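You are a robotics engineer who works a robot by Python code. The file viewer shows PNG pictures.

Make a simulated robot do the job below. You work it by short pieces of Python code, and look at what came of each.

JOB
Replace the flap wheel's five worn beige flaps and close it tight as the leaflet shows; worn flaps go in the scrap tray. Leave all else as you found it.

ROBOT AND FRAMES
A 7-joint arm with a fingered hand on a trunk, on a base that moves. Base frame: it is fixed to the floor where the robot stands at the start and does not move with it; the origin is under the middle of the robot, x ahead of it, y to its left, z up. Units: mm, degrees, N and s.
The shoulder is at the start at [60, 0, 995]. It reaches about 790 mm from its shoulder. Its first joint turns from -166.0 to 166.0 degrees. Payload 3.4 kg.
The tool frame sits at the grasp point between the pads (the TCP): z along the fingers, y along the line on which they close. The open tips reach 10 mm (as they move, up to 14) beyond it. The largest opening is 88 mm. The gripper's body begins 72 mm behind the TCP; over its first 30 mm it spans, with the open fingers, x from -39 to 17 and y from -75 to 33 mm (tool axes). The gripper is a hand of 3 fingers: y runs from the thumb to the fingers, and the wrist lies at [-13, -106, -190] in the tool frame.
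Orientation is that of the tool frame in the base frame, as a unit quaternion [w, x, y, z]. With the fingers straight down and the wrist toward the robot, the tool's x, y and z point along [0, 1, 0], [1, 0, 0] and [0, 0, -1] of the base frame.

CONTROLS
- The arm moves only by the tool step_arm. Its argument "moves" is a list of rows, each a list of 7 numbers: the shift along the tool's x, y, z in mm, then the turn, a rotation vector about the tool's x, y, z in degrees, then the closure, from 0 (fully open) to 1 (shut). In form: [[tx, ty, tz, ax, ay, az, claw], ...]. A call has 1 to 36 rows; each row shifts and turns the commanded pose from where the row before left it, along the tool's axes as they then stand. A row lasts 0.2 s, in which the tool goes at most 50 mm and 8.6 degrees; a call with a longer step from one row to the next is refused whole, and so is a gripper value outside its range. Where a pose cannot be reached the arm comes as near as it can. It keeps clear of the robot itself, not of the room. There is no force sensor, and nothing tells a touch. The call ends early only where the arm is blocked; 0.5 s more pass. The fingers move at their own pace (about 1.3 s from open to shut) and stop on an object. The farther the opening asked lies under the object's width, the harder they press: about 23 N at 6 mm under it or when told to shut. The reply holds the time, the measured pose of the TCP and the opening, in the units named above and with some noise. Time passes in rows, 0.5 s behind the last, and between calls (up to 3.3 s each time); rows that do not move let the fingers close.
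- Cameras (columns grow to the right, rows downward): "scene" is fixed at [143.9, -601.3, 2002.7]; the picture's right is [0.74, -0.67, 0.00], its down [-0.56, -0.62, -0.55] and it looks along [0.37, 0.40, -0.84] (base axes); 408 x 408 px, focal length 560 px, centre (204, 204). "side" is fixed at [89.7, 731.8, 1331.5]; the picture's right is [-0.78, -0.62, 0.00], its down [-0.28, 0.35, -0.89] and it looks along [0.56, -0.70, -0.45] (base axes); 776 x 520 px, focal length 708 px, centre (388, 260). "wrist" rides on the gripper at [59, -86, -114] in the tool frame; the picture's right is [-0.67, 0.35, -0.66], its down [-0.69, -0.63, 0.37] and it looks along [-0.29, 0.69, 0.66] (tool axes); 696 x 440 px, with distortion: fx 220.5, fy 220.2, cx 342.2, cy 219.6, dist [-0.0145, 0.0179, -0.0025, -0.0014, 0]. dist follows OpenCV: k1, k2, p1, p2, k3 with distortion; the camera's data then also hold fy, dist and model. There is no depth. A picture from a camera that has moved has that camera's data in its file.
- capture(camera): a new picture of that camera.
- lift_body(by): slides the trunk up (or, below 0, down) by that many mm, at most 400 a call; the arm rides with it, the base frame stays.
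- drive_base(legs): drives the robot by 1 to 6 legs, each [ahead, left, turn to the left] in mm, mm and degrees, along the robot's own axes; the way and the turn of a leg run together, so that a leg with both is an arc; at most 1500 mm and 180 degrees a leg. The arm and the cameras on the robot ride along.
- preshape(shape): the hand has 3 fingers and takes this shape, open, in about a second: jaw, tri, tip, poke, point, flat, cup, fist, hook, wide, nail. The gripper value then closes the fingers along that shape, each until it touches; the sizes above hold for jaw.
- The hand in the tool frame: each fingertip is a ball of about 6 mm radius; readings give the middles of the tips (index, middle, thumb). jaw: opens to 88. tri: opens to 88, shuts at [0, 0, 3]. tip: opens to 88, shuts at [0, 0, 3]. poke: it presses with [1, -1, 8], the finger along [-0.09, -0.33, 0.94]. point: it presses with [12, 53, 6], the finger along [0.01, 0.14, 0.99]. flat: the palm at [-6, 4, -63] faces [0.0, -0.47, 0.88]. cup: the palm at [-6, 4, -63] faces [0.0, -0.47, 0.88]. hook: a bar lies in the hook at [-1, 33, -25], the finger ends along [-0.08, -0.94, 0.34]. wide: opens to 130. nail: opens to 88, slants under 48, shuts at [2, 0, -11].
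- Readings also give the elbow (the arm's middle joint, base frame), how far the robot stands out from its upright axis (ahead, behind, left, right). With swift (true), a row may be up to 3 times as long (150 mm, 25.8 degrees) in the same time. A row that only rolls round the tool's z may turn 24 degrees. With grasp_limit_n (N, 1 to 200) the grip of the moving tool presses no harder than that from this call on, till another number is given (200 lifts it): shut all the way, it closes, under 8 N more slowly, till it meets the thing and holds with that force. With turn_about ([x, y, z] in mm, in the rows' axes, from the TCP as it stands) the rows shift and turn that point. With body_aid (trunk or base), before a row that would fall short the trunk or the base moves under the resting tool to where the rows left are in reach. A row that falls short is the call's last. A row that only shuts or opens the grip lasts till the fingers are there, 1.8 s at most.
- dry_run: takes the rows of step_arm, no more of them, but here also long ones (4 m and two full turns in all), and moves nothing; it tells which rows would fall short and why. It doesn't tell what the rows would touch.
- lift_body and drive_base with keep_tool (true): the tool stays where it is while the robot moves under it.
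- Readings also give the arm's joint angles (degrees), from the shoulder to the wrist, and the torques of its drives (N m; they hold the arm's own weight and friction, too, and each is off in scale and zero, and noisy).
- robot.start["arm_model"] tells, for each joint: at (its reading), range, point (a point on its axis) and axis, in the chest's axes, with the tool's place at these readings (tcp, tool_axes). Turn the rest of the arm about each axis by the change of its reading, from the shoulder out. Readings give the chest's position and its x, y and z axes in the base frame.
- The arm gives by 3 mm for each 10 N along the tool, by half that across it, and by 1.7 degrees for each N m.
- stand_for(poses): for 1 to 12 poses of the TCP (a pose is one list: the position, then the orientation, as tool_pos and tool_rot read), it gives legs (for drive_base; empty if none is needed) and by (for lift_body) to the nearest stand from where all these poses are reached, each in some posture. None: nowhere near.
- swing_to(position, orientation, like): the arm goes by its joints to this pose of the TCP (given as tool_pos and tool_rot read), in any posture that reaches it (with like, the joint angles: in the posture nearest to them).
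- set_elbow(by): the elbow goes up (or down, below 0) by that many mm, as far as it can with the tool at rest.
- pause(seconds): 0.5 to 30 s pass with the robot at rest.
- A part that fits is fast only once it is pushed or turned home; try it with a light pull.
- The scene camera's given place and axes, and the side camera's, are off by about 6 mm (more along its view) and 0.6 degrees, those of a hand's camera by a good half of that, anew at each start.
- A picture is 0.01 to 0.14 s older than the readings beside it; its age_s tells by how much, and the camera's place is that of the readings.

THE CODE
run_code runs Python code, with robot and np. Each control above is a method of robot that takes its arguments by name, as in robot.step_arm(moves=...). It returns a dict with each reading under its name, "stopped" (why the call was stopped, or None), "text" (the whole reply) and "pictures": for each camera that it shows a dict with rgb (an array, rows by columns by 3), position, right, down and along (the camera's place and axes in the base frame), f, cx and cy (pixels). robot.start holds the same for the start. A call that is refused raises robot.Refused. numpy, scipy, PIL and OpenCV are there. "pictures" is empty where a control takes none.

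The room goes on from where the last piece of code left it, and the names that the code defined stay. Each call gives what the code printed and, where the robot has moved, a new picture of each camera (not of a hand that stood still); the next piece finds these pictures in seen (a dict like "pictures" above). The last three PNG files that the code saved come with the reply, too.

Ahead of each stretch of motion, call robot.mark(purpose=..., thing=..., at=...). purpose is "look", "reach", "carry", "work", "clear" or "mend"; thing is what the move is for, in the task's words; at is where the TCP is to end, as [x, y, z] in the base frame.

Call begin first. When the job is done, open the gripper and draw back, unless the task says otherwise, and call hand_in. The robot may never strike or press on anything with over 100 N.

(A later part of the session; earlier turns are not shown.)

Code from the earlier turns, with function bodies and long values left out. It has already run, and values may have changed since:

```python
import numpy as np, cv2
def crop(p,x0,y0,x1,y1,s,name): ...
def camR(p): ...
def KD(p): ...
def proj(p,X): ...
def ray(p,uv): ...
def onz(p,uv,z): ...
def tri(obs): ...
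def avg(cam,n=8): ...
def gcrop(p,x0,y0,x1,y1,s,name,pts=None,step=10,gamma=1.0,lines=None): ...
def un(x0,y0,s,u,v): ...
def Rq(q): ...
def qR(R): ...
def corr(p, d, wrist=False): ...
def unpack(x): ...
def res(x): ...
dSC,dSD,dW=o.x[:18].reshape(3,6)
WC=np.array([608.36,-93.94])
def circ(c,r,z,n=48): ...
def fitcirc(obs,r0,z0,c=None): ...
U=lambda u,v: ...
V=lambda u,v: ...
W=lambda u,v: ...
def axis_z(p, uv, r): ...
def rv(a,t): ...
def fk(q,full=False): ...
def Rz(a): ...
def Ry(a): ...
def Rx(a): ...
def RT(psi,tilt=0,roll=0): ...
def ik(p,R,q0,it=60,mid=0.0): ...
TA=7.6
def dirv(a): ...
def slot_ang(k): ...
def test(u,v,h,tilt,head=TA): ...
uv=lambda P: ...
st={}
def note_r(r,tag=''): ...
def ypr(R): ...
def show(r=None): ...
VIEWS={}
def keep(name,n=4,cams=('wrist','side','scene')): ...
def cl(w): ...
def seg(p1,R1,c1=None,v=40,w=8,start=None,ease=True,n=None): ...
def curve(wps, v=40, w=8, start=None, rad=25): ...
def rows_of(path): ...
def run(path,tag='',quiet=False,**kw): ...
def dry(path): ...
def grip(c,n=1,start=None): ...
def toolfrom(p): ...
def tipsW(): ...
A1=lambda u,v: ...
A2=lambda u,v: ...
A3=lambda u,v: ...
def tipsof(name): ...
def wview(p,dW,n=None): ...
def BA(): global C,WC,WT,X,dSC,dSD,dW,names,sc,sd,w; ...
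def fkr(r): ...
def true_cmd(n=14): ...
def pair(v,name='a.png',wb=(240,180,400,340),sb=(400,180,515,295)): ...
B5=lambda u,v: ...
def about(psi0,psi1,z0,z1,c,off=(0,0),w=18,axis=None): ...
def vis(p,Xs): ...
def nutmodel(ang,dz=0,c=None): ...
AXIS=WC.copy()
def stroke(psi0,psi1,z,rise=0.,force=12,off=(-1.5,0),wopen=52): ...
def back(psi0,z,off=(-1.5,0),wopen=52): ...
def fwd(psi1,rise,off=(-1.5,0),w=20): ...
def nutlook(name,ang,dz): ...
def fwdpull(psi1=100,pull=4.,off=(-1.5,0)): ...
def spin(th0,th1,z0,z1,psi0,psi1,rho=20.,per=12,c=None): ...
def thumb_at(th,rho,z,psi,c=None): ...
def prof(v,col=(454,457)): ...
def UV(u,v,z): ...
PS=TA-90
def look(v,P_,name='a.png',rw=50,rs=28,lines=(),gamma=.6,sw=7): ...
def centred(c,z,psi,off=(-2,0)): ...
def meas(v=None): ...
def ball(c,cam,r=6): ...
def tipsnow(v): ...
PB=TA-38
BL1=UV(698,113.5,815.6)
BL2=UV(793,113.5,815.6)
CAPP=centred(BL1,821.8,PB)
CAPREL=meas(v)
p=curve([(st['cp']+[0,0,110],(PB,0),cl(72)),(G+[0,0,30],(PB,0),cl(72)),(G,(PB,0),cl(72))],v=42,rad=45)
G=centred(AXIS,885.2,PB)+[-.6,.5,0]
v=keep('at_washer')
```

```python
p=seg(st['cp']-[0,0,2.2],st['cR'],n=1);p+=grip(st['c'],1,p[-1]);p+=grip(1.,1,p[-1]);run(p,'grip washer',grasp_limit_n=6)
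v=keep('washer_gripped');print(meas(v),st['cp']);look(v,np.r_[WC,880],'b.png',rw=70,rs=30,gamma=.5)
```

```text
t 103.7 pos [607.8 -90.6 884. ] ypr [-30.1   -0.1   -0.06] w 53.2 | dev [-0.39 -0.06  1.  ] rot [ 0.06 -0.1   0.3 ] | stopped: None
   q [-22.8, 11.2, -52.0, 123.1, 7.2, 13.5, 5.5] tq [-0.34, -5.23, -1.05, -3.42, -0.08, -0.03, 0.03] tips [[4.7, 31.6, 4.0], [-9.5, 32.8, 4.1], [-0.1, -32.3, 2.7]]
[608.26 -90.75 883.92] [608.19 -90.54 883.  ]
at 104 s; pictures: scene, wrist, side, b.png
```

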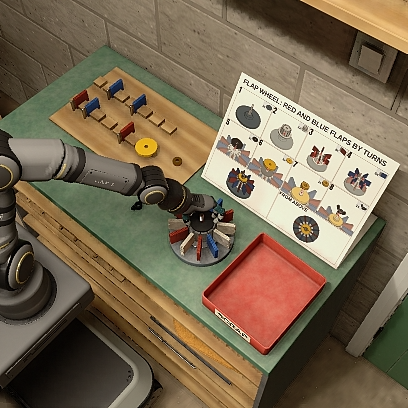

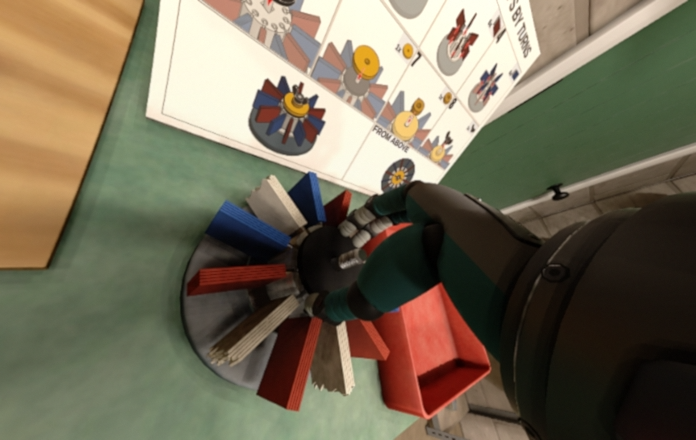

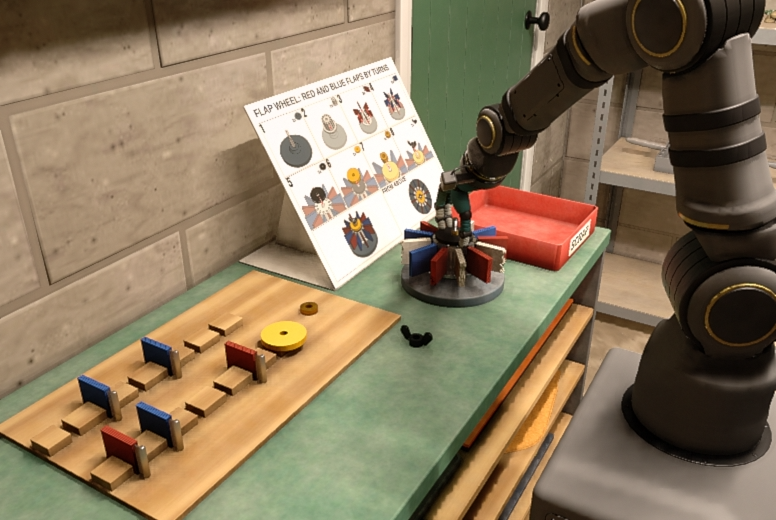

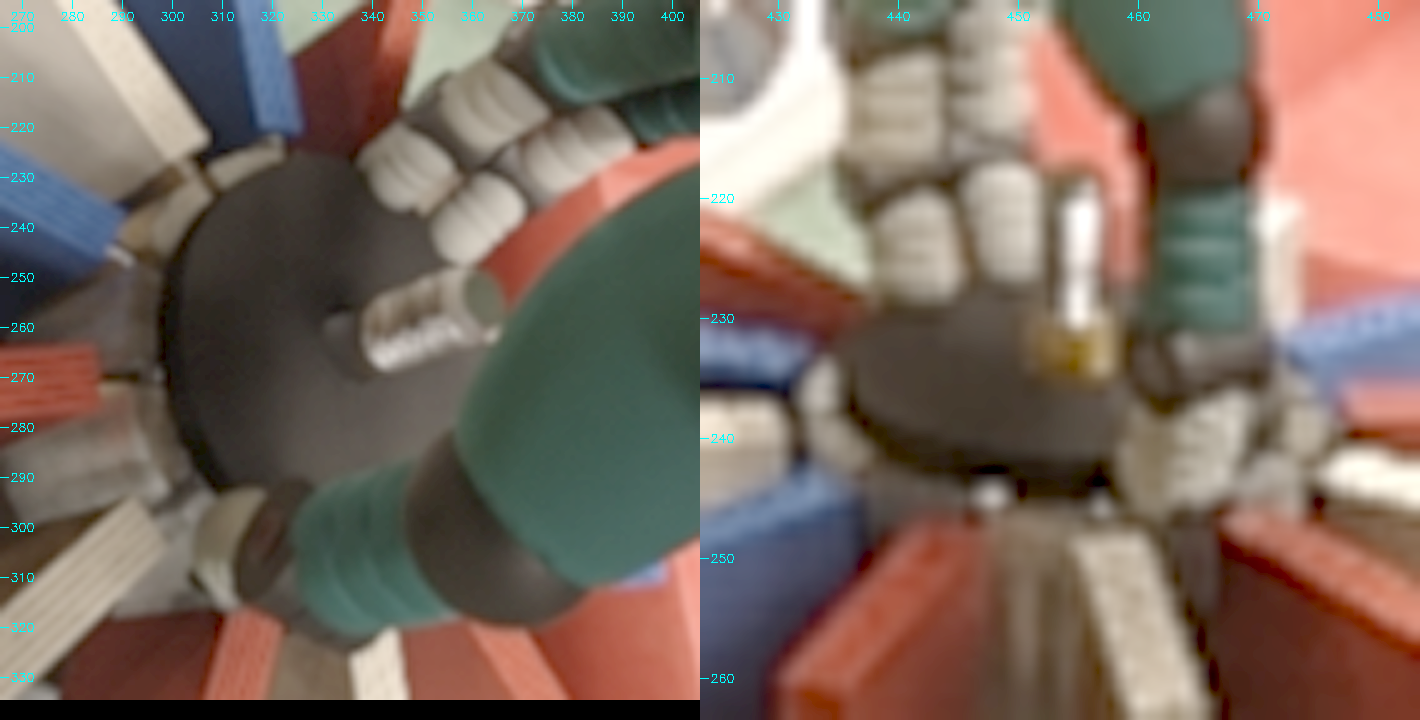

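```python
robot.mark(purpose='carry',thing='black washer',at=centred(BL2,824,PB).tolist())
run(seg(st['cp']+[0,0,17],st['cR'],v=5),'washer up');v=keep('washer_up');print(meas(v),st['cp']);look(v,np.r_[WC,890],rw=70,rs=30,gamma=.5)
```

```text
t 105.4 pos [609.  -89.6 900.3] ypr [-30.1   -0.16   0.04] w 28.5 | dev [0.81 0.94 0.3 ] rot [ 0.16 -0.04  0.3 ] | stopped: None
   q [-27.3, 9.3, -56.3, 121.8, 2.8, 16.6, 9.3] tq [-0.13, -5.17, -1.26, -4.9, -0.12, -0.53, 0.09] tips [[5.5, 20.2, 3.1], [-9.3, 20.6, 3.0], [0.1, -18.6, 2.6]]
[608.73 -90.02 899.78] [608.19 -90.54 900.  ]
at 106 s; pictures: scene, wrist, side, a.png
```

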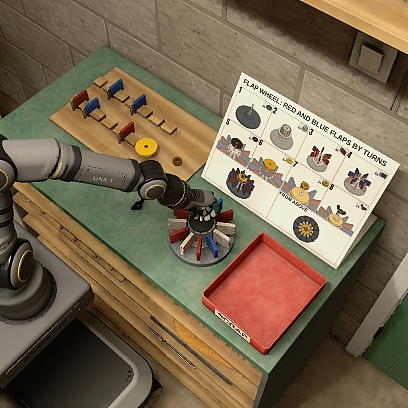

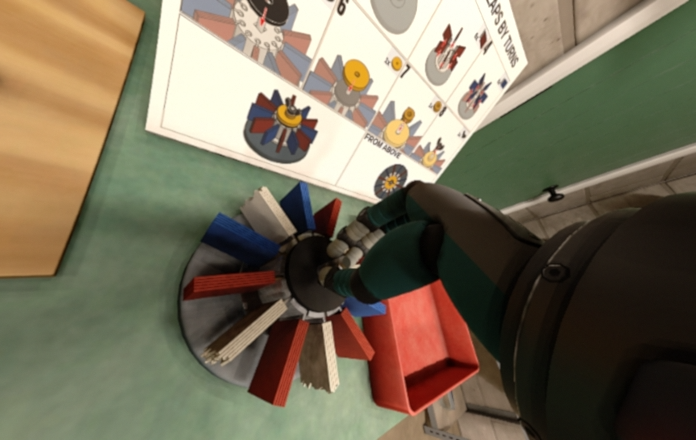

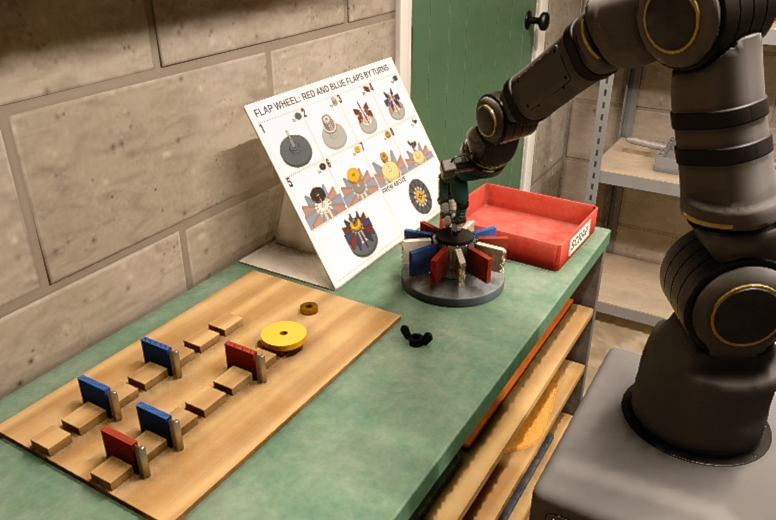

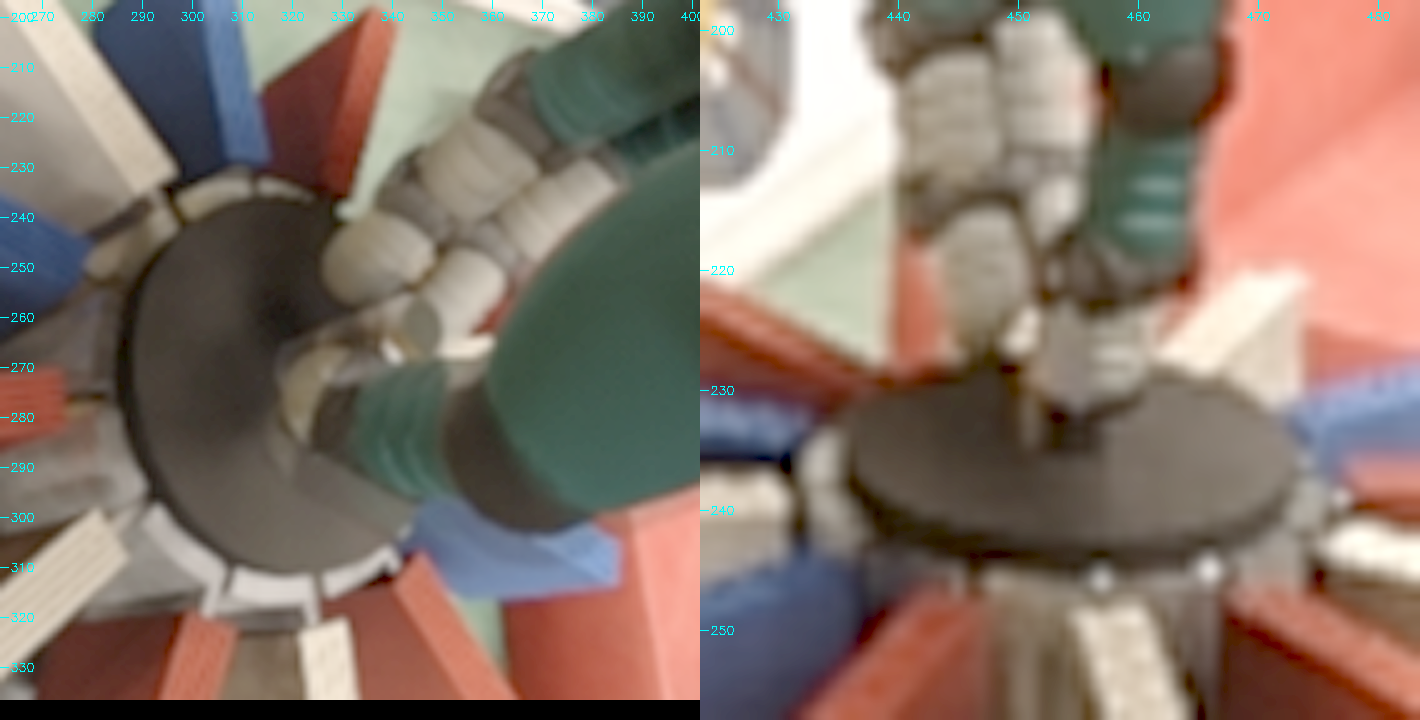

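```python
v=VIEWS['washer_gripped'];wv=wview(v['wrist'],dW);q=corr(v['side'],dSD)
print(tipsnow(v))
L=[circ(WC,28.5,880.4),circ(WC,28.5,876.8),circ(WC,34,876.8)]
gcrop(wv,280,205,390,330,10,'a.png',gamma=.5,lines=[proj(wv,ball(t,wv)) for t in tipsnow(v)]+[proj(wv,l) for l in L])
gcrop(q,425,210,485,255,20,'b.png',gamma=.5,lines=[proj(q,ball(t,q)) for t in tipsnow(v)]+[proj(q,l) for l in L])
v=VIEWS['cap_set'];q=corr(v['side'],dSD);gcrop(q,425,210,485,255,20,'c.png',gamma=.5,lines=[proj(q,l) for l in L])
```

```text
[array([ 638.16, -101.88,  880.41]), array([ 632.1 , -114.78,  880.28]), array([580.4 , -74.12, 881.61])]
at 106 s; pictures: a.png, b.png, c.png
```

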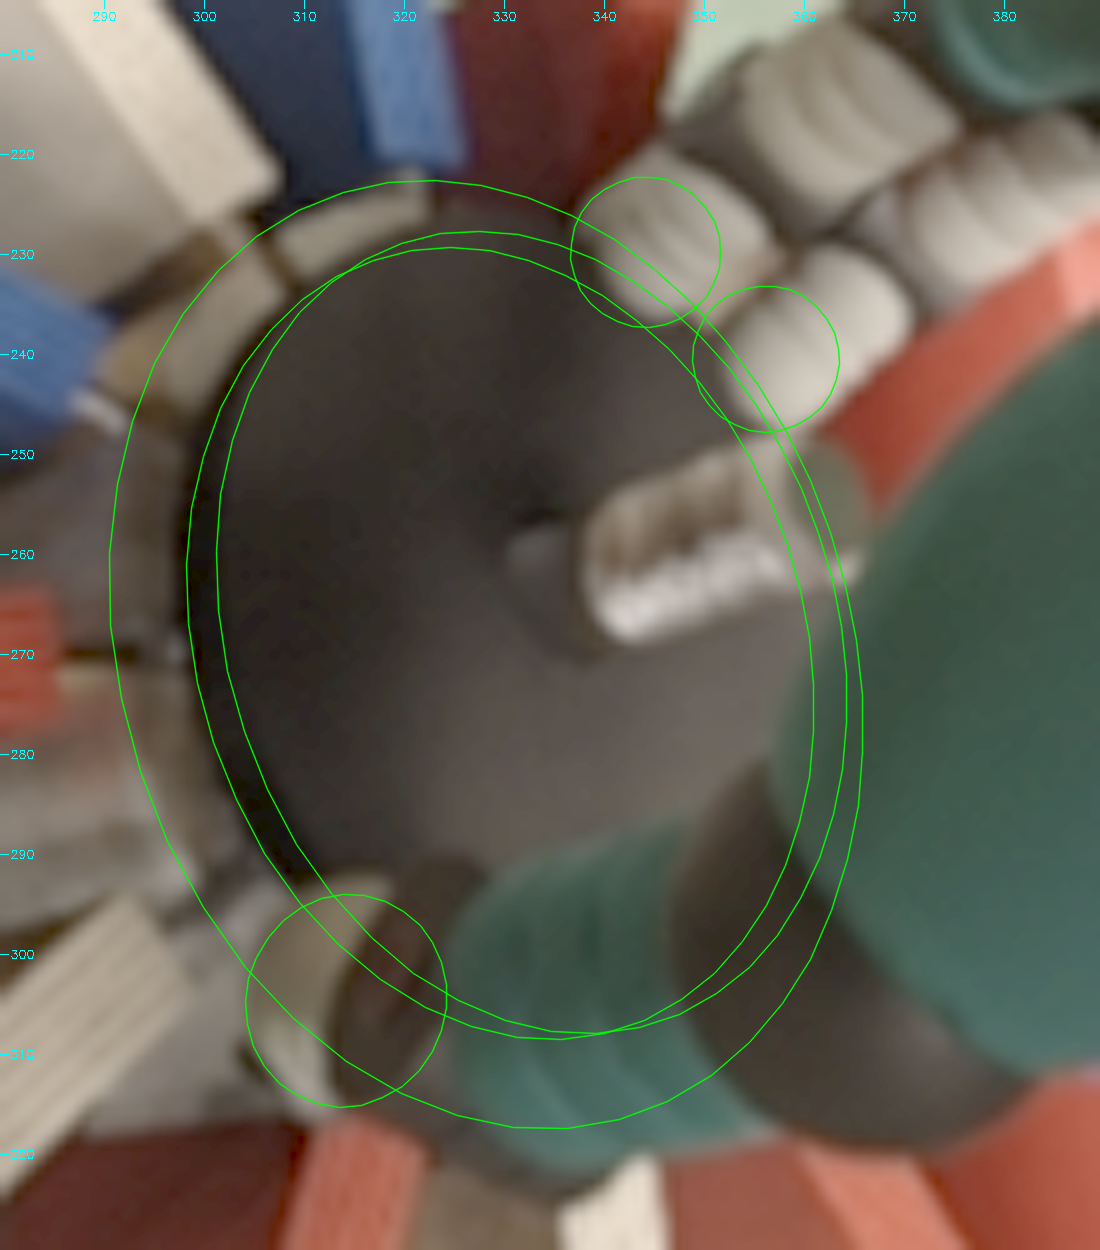

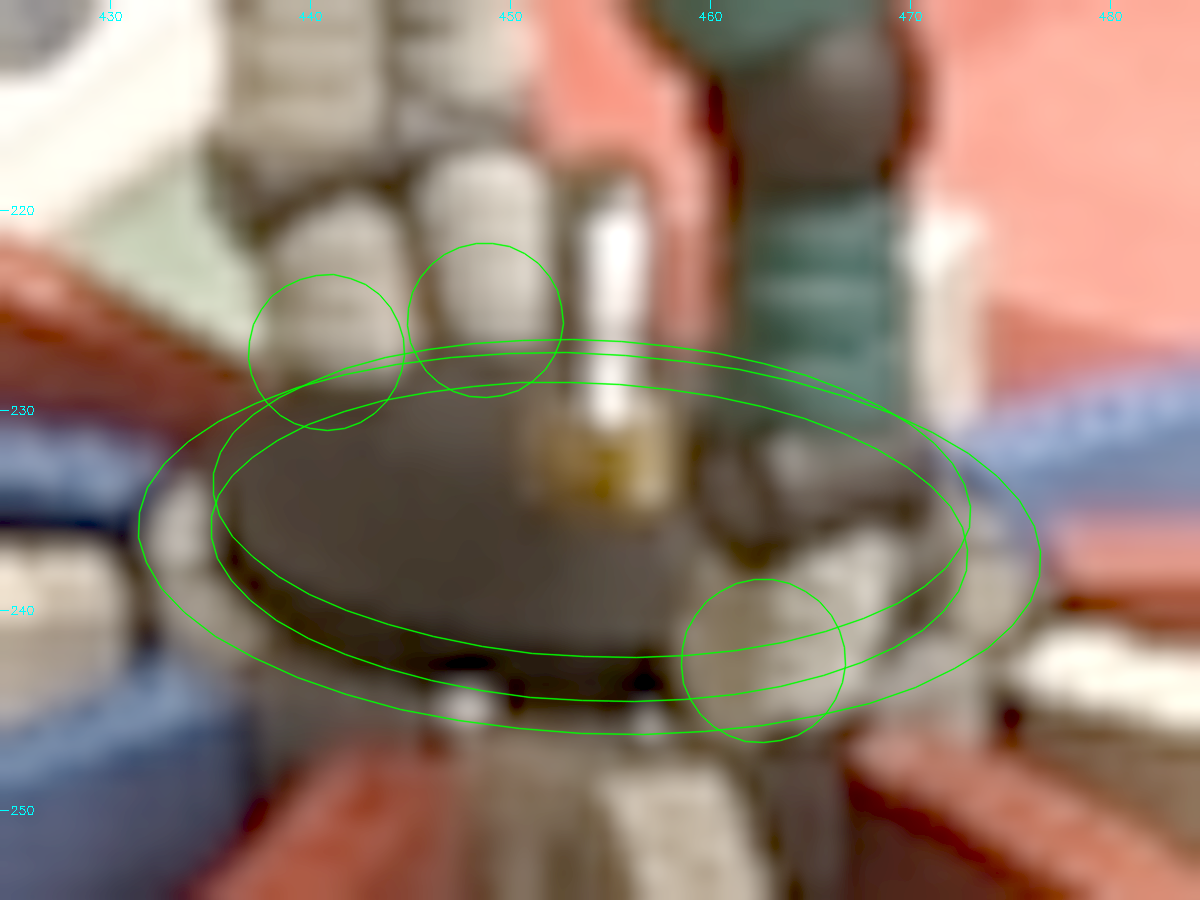

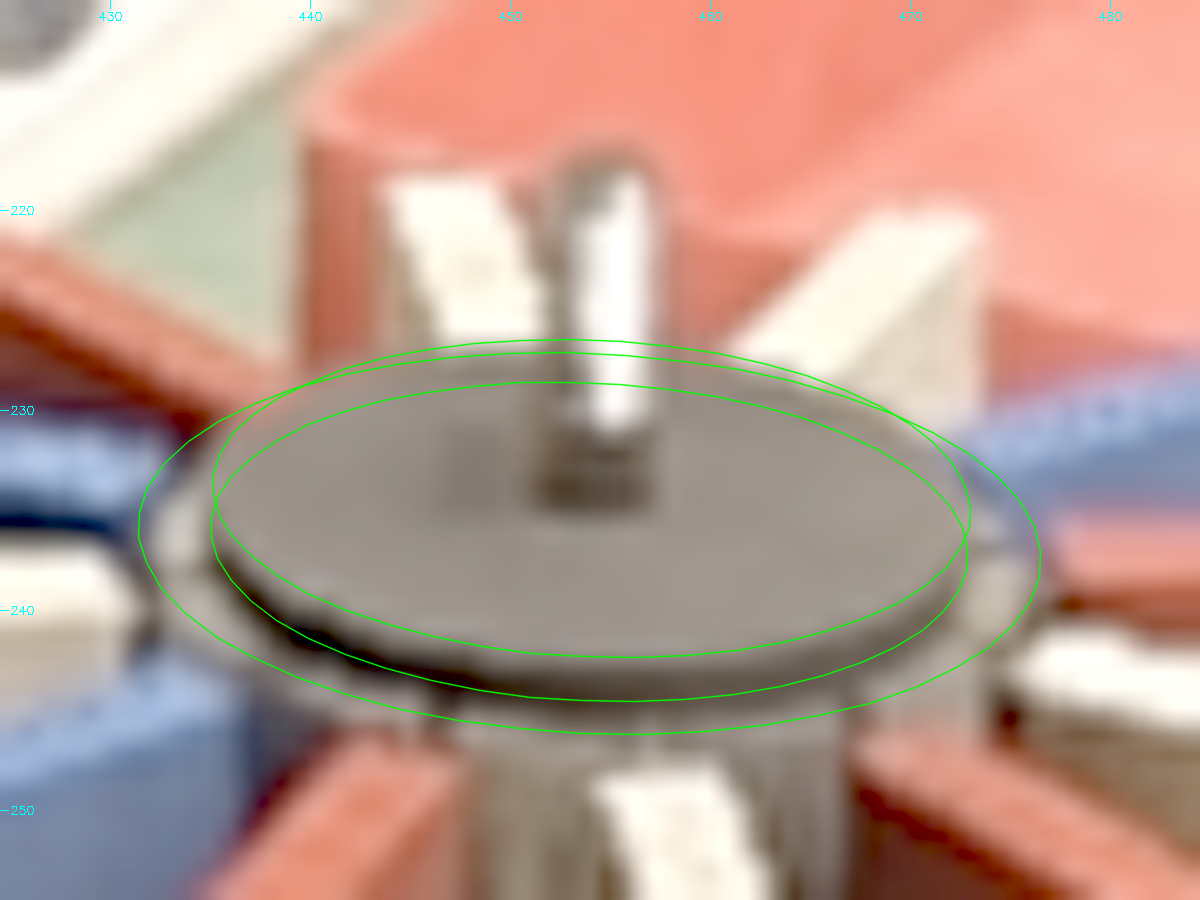

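```python
robot.mark(purpose='mend',thing='black washer',at=centred(AXIS,912,PB,(2,0)).tolist())
run(seg(centred(AXIS,916,PB,(2,0)),st['cR'],cl(70),n=3),'clear')
r=robot.preshape(shape='nail');note_r(r,'nail');st['c']=0.;show();print(r['text'])
run(seg(centred(AXIS,905,PB,(2,0)),st['cR'],cl(54),n=3)+[(centred(AXIS,905,PB,(2,0)),st['cR'],cl(54))],'nail54')
v=keep('nail54');wv=wview(v['wrist'],dW);q=corr(v['side'],dSD)
gcrop(wv,270,190,400,340,8,'a.png',gamma=.6,lines=[proj(wv,ball(t,wv)) for t in tipsnow(v)])
gcrop(q,415,175,495,255,14,'b.png',gamma=.6,lines=[proj(q,ball(t,q)) for t in tipsnow(v)])
```

```text
t 107.7 pos [606.8 -94.4 916.4] ypr [-30.1   -0.1   -0.06] w 70.7 | dev [0.03 0.09 0.4 ] rot [ 0.06 -0.1   0.3 ] | stopped: None
   q [-29.9, 6.7, -59.2, 120.6, -1.4, 19.4, 11.7] tq [-0.43, -4.79, -1.14, -4.23, -0.1, -0.58, 0.09] tips [[5.8, 40.4, 4.0], [-8.5, 40.3, 4.6], [-0.5, -42.1, 3.0]]
t 108.6 pos [606.6 -94.2 916.4] ypr [-30.1   -0.16   0.04] w 79.5 | dev [-0.17  0.29  0.4 ] rot [ 0.16 -0.04  0.3 ] | stopped: None
   q [-30.0, 6.7, -59.3, 120.6, -1.5, 19.4, 11.8] tq [-0.28, -4.36, -1.08, -4.65, -0.05, -0.44, 0.06] tips [[-0.4, 47.5, 3.5], [-7.8, -2.4, -35.4], [0.0, -49.0, 1.0]]
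time: 108.6
tool_pos: [606.6, -94.2, 916.4]
tool_rot: [-0.001, 0.866, 0.499, 0.001]
grip_width: 79.5
shape: nail
fingertips: [[-0.4, 47.5, 3.5], [-7.8, -2.4, -35.4], [0.0, -49.0, 1.0]]
joint angles: [-30.0, 6.7, -59.3, 120.6, -1.5, 19.4, 11.8]
joint torques: [-0.28, -4.36, -1.08, -4.65, -0.05, -0.44, 0.06]
elbow: [256.7, 61.6, 1248.5]
trunk travel left (down, up): [-468.0, 122.0]
robot x, y, heading: [141.4, 47.2, 7.6]
stands out: [488.0, 263.0, 276.0, 264.0]
chest position: [142.3, 48.4, 994.2]
chest axes: [[0.9912, 0.1326, 0.0004], [-0.1326, 0.9912, -0.0003], [-0.0005, 0.0003, 1.0]]
t 110.2 pos [607.6 -94.6 906.1] ypr [-30.1   -0.16   0.04] w 54.6 | dev [ 0.83 -0.11  1.1 ] rot [ 0.16 -0.04  0.3 ] | stopped: None
   q [-27.4, 8.3, -57.0, 121.5, 1.9, 17.4, 9.1] tq [-0.12, -4.81, -1.08, -4.78, -0.06, -0.5, 0.07] tips [[0.9, 32.9, -8.1], [-7.5, -4.2, -39.9], [-0.8, -32.1, -8.3]]
at 110 s; pictures: scene, wrist, side, a.png, b.png
```

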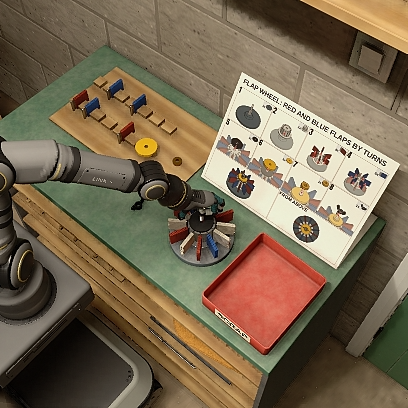

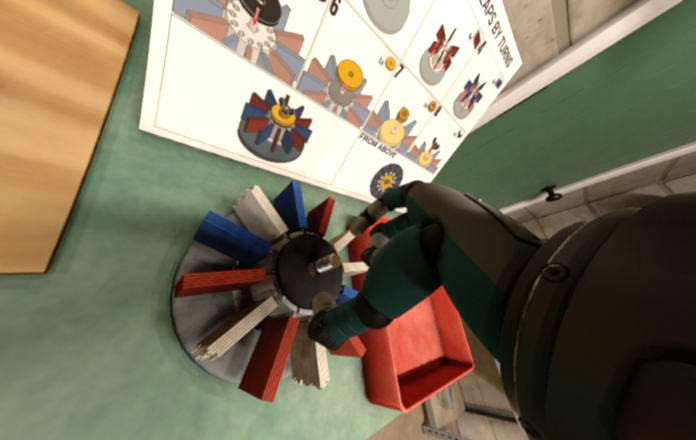

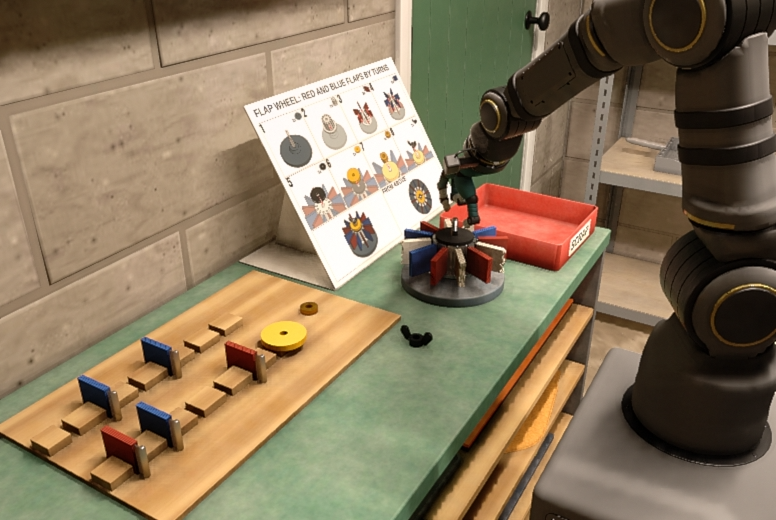

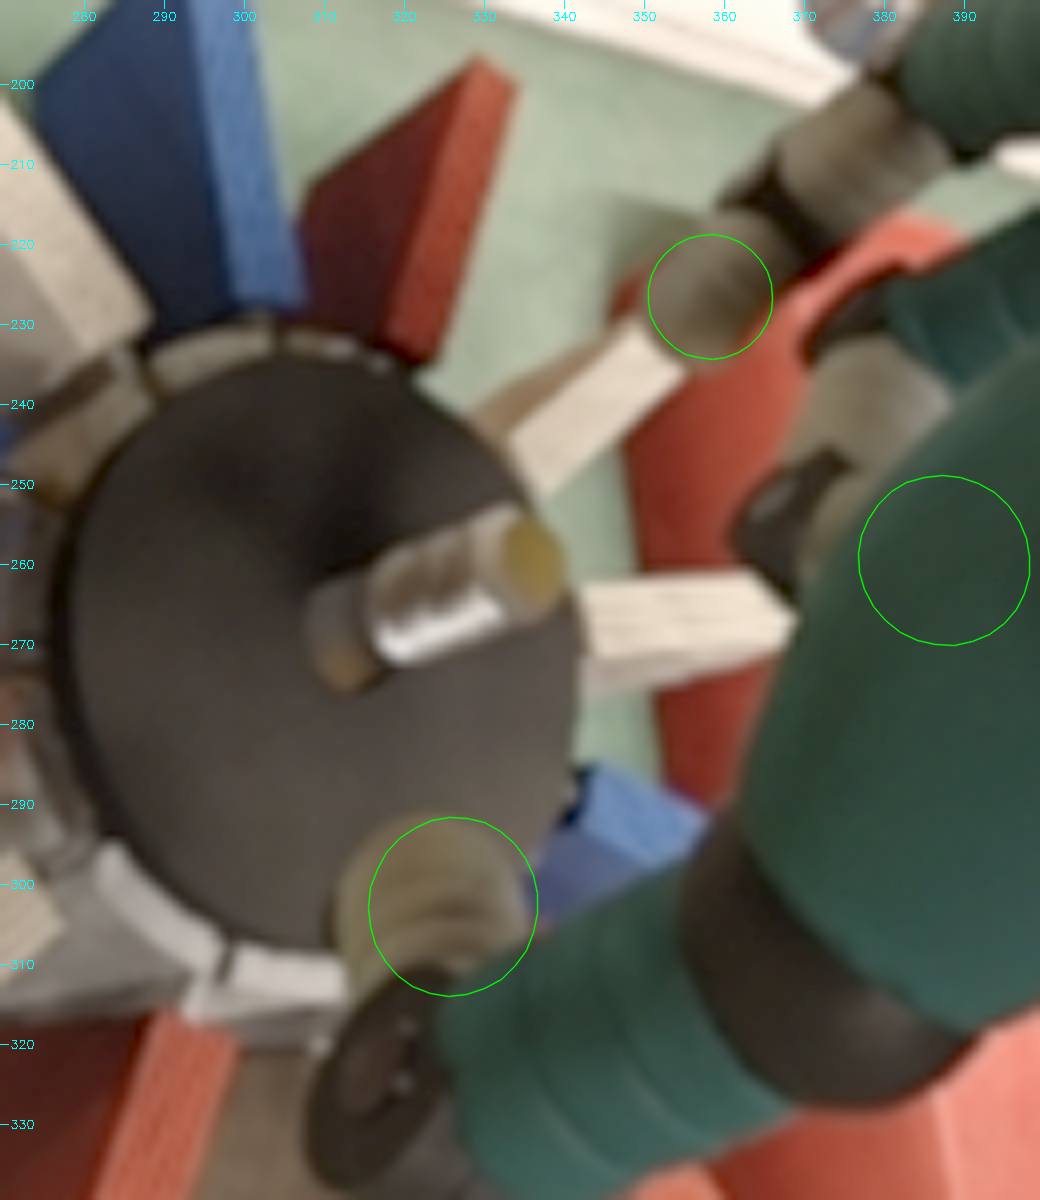

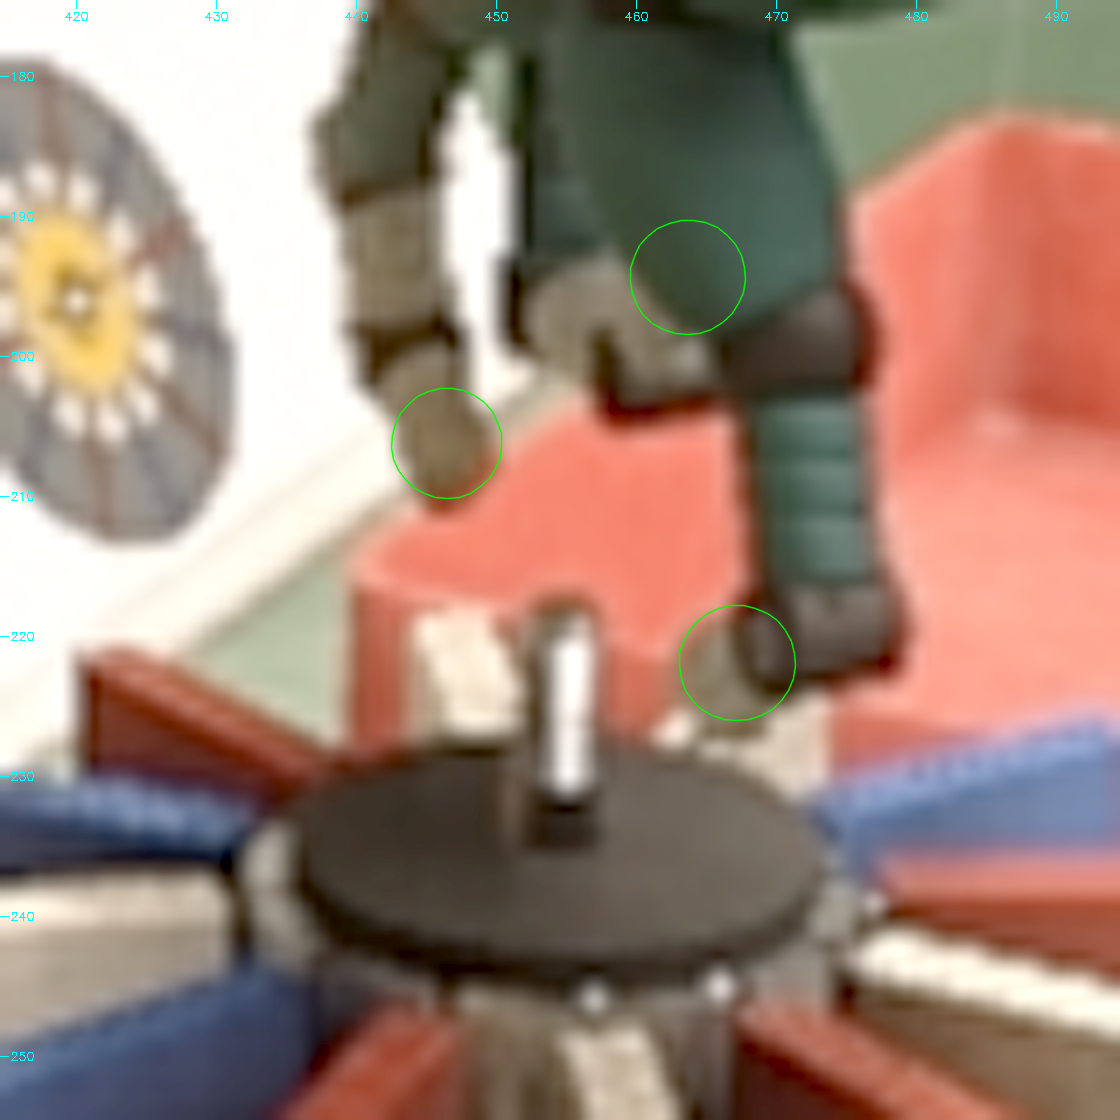

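```python
p_,R_=toolfrom(v['wrist']);T_=lambda Q:R_.T@(Q-p_)
for n,a,b in [('mid DIP',(795,525),(662,385)),('mid PIP',(870,330),(540,290)),('idx DIP',(765,190),(410,345)),('thumb IP',(385,1070),(825,640)),('idx tip',(708,298),(440,455)),('thumb tip',(432,905),(735,672))]:
    Q,e=tri([(wv,un(270,190,8,*a)),(q,un(415,175,14,*b))]);print(n,T_(Q),e)
print('spindle',T_(tri([(wv,un(270,190,8,532,560)),(q,un(415,175,14,562,615))])[0]),T_(np.r_[WC,907.2]))
gcrop(v['scene'],175,185,235,245,16,'a.png',gamma=.6)
gcrop(wv,330,190,420,300,10,'b.png',gamma=.45)
```

```text
mid DIP [ -7.45   2.98 -24.48] [array([1.78, 1.78]), array([-1.02,  0.33])]
mid PIP [ -2.08  19.25 -30.5 ] [array([0.35, 0.47]), array([-0.26,  0.04])]
idx DIP [  6.14  34.61 -19.91] [array([0.43, 1.37]), array([-0.68, -0.14])]
thumb IP [  0.5  -47.74 -16.33] [array([3.8 , 3.94]), array([-1.73,  0.69])]
idx tip [-0.19 35.66 -5.44] [array([-0.19, -0.39]), array([0.22, 0.01])]
thumb tip [  0.   -32.78  -7.53] [array([0.35, 0.38]), array([-0.19,  0.06])]
spindle [ 2.17  0.8  -0.89] [ 2.75 -0.08 -2.16]
at 110 s; pictures: a.png, b.png
```

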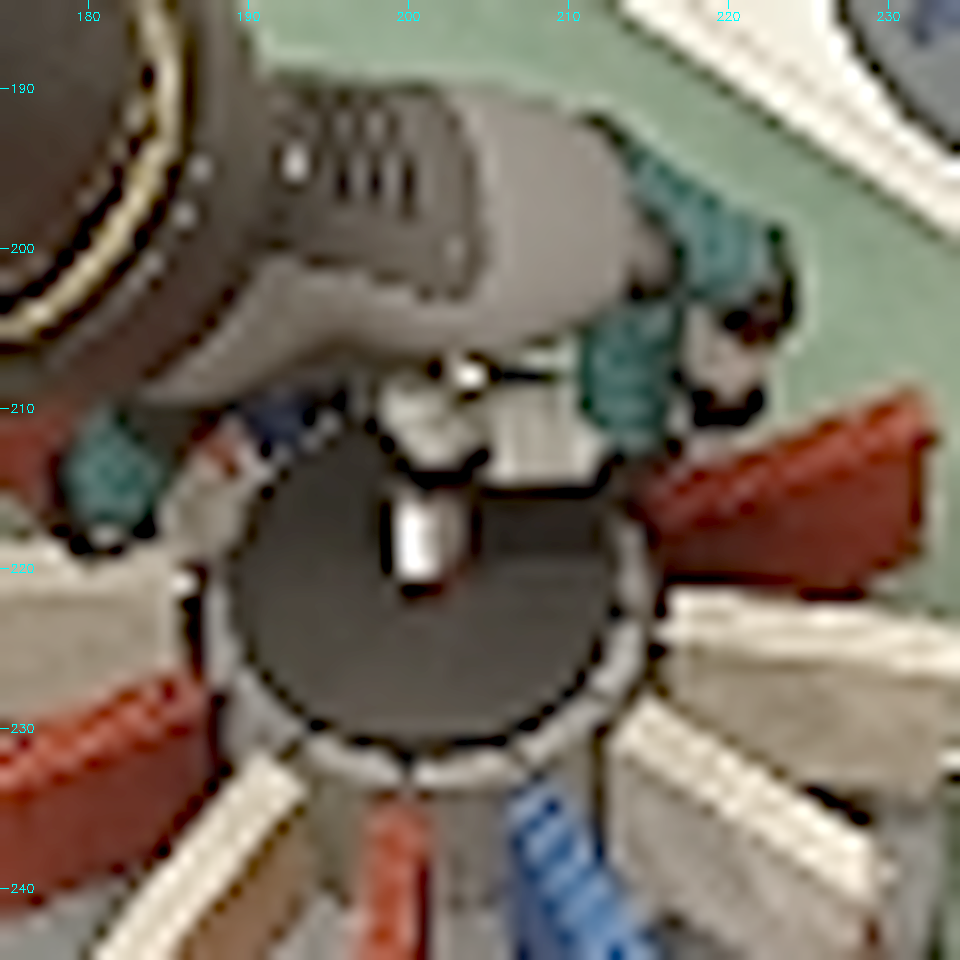

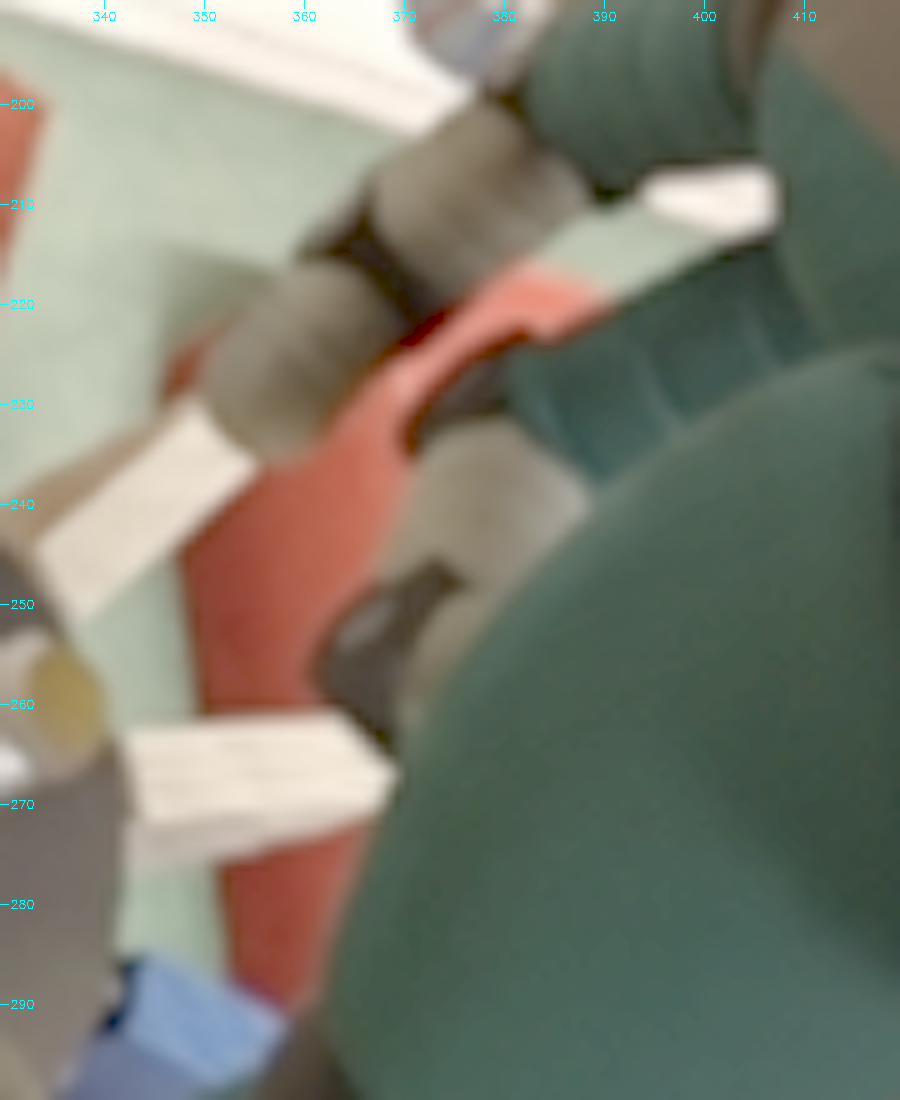

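```python
G=centred(AXIS,875.3,PB,(4.3,0.3))+[-.4,0,0]
robot.mark(purpose='mend',thing='black washer',at=G.tolist())
p=seg(G*[1,1,0]+[0,0,897],st['cR'],n=1);p+=seg(G,st['cR'],start=p[-1],v=6)
run(p,'nails down');v=keep('nails_down');print(meas(v),st['cp']);wv=wview(v['wrist'],dW);q=corr(v['side'],dSD)
p_,R_=toolfrom(v['wrist']);print('axis in tool',T_(np.r_[WC,907.2]))
gcrop(wv,290,195,400,335,8,'a.png',gamma=.5)
gcrop(q,420,200,490,260,16,'b.png',gamma=.5)
```

```text
t 112.0 pos [604.8 -96.7 875. ] ypr [-30.25  -0.16   0.04] w 54.7 | dev [-0.15 -0.38 -0.3 ] rot [ 0.16 -0.04  0.15] | stopped: None
   q [-17.7, 12.0, -48.0, 123.6, 11.2, 12.0, 0.9] tq [-0.22, -5.39, -1.1, -4.52, -0.04, -0.56, 0.05] tips [[0.9, 32.9, -8.1], [-8.3, -3.2, -38.2], [-0.8, -32.1, -8.3]]
[605.81 -97.21 875.3 ] [604.95 -96.32 875.3 ]
axis in tool [  4.18  -1.61 -30.87]
at 112 s; pictures: scene, wrist, side, a.png, b.png
```

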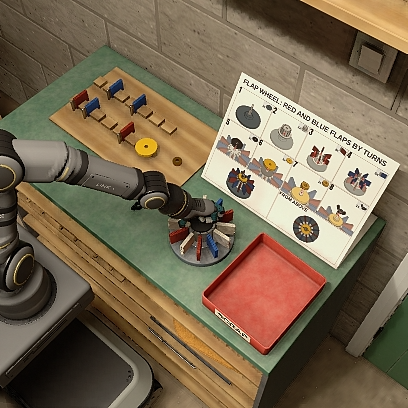

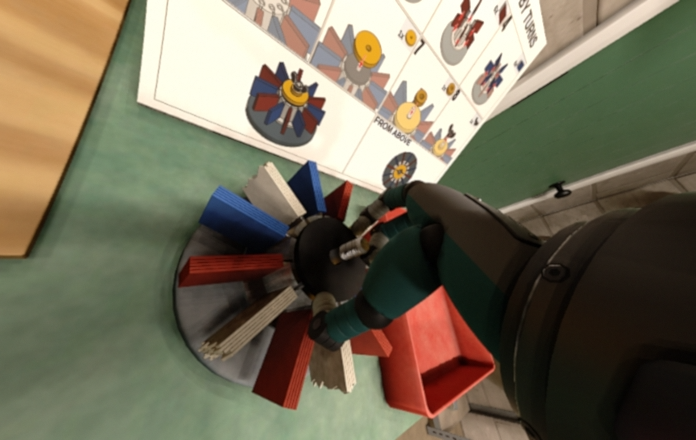

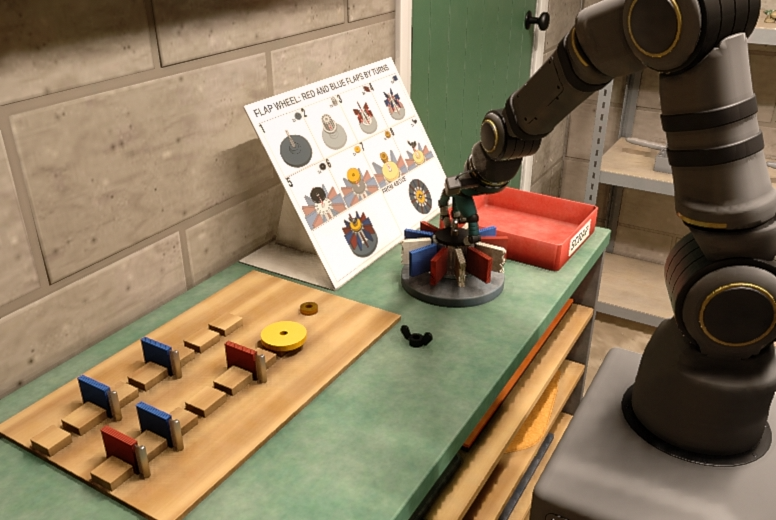

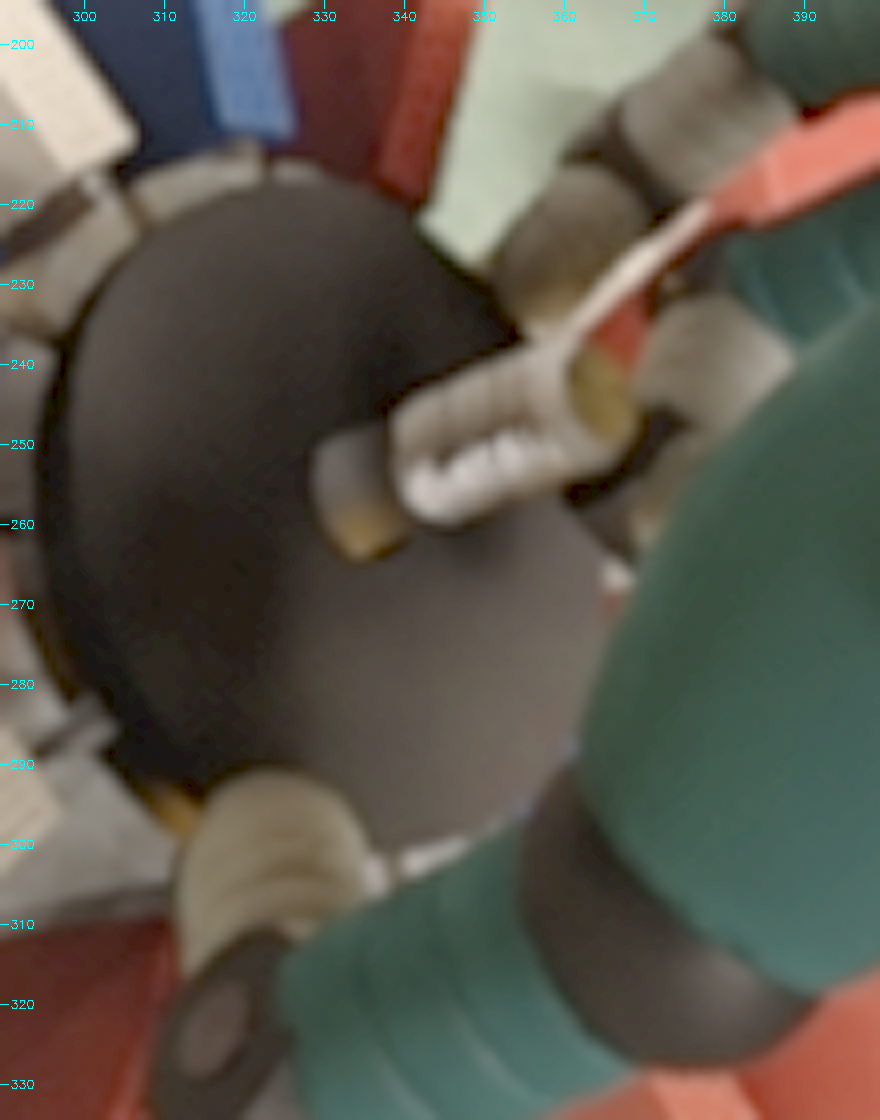

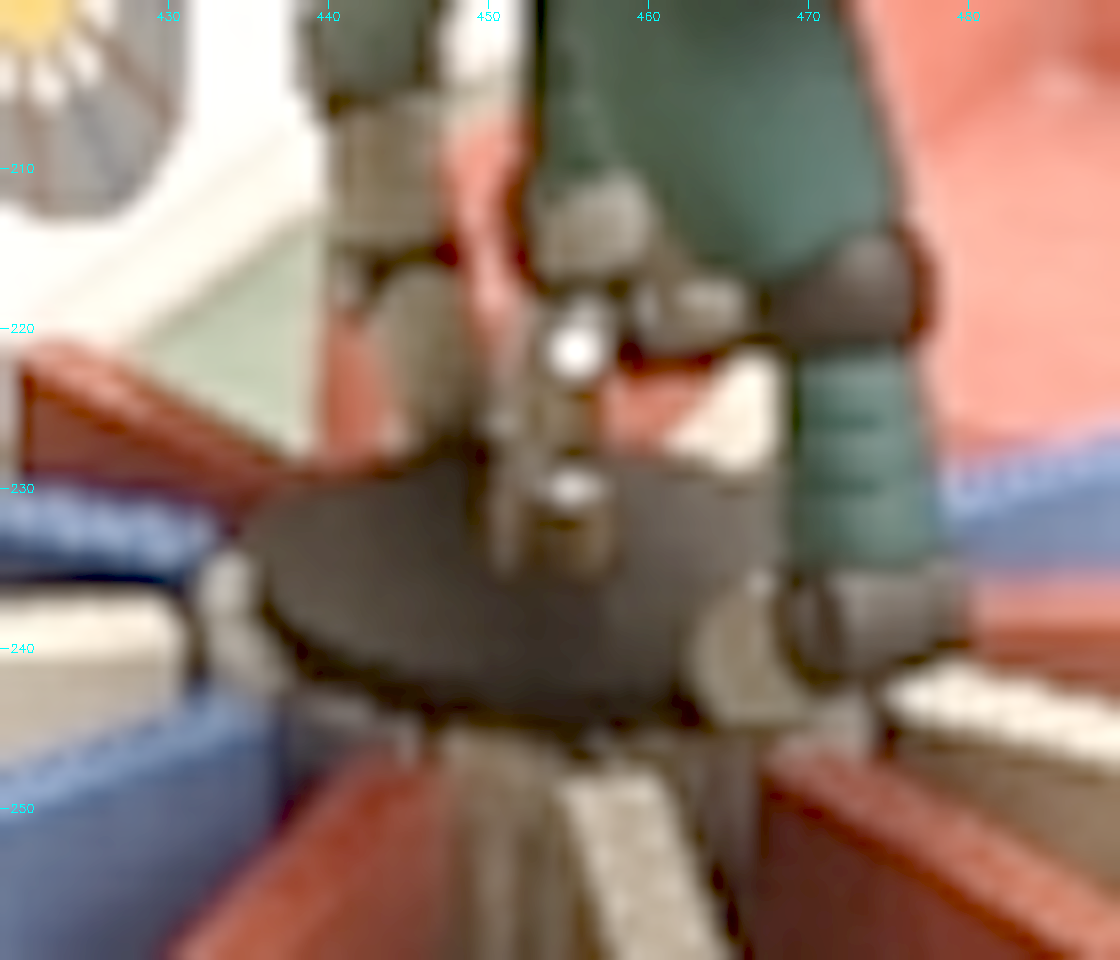

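```python
def tool_on_z(uv_,z): 
    d=ray(WT,uv_);return WT['position']+d*(z-WT['position'][2])/d[2]
for z in (-29,-31,-33): print(tool_on_z(un(290,195,8,602,392),z))
run(seg(st['cp']-[0,0,2.6],st['cR'],n=1)+[(st['cp']-[0,0,2.6],st['cR'],st['c'])],'nails on');v=keep('nails_on');print(meas(v),st['cp'])
wv=wview(v['wrist'],dW);q=corr(v['side'],dSD)
gcrop(wv,290,195,400,335,8,'a.png',gamma=.5)
gcrop(q,420,200,490,260,16,'b.png',gamma=.5)
```

```text
[  3.53   3.07 -29.  ]
[  4.87   0.99 -31.  ]
[  6.21  -1.09 -33.  ]
t 112.5 pos [605.3 -95.9 874.6] ypr [-30.25  -0.16   0.04] w 54.5 | dev [0.35 0.42 1.9 ] rot [ 0.16 -0.04  0.15] | stopped: None
   q [-17.3, 12.2, -47.5, 123.6, 11.5, 11.7, 0.7] tq [-0.22, -5.01, -0.57, -3.91, 0.03, -0.27, 0.1] tips [[0.0, 33.4, -7.5], [-8.3, -3.2, -38.2], [-0.8, -32.1, -8.3]]
[605.58 -96.5  874.37] [604.95 -96.32 872.7 ]
at 113 s; pictures: scene, wrist, side, a.png, b.png
```

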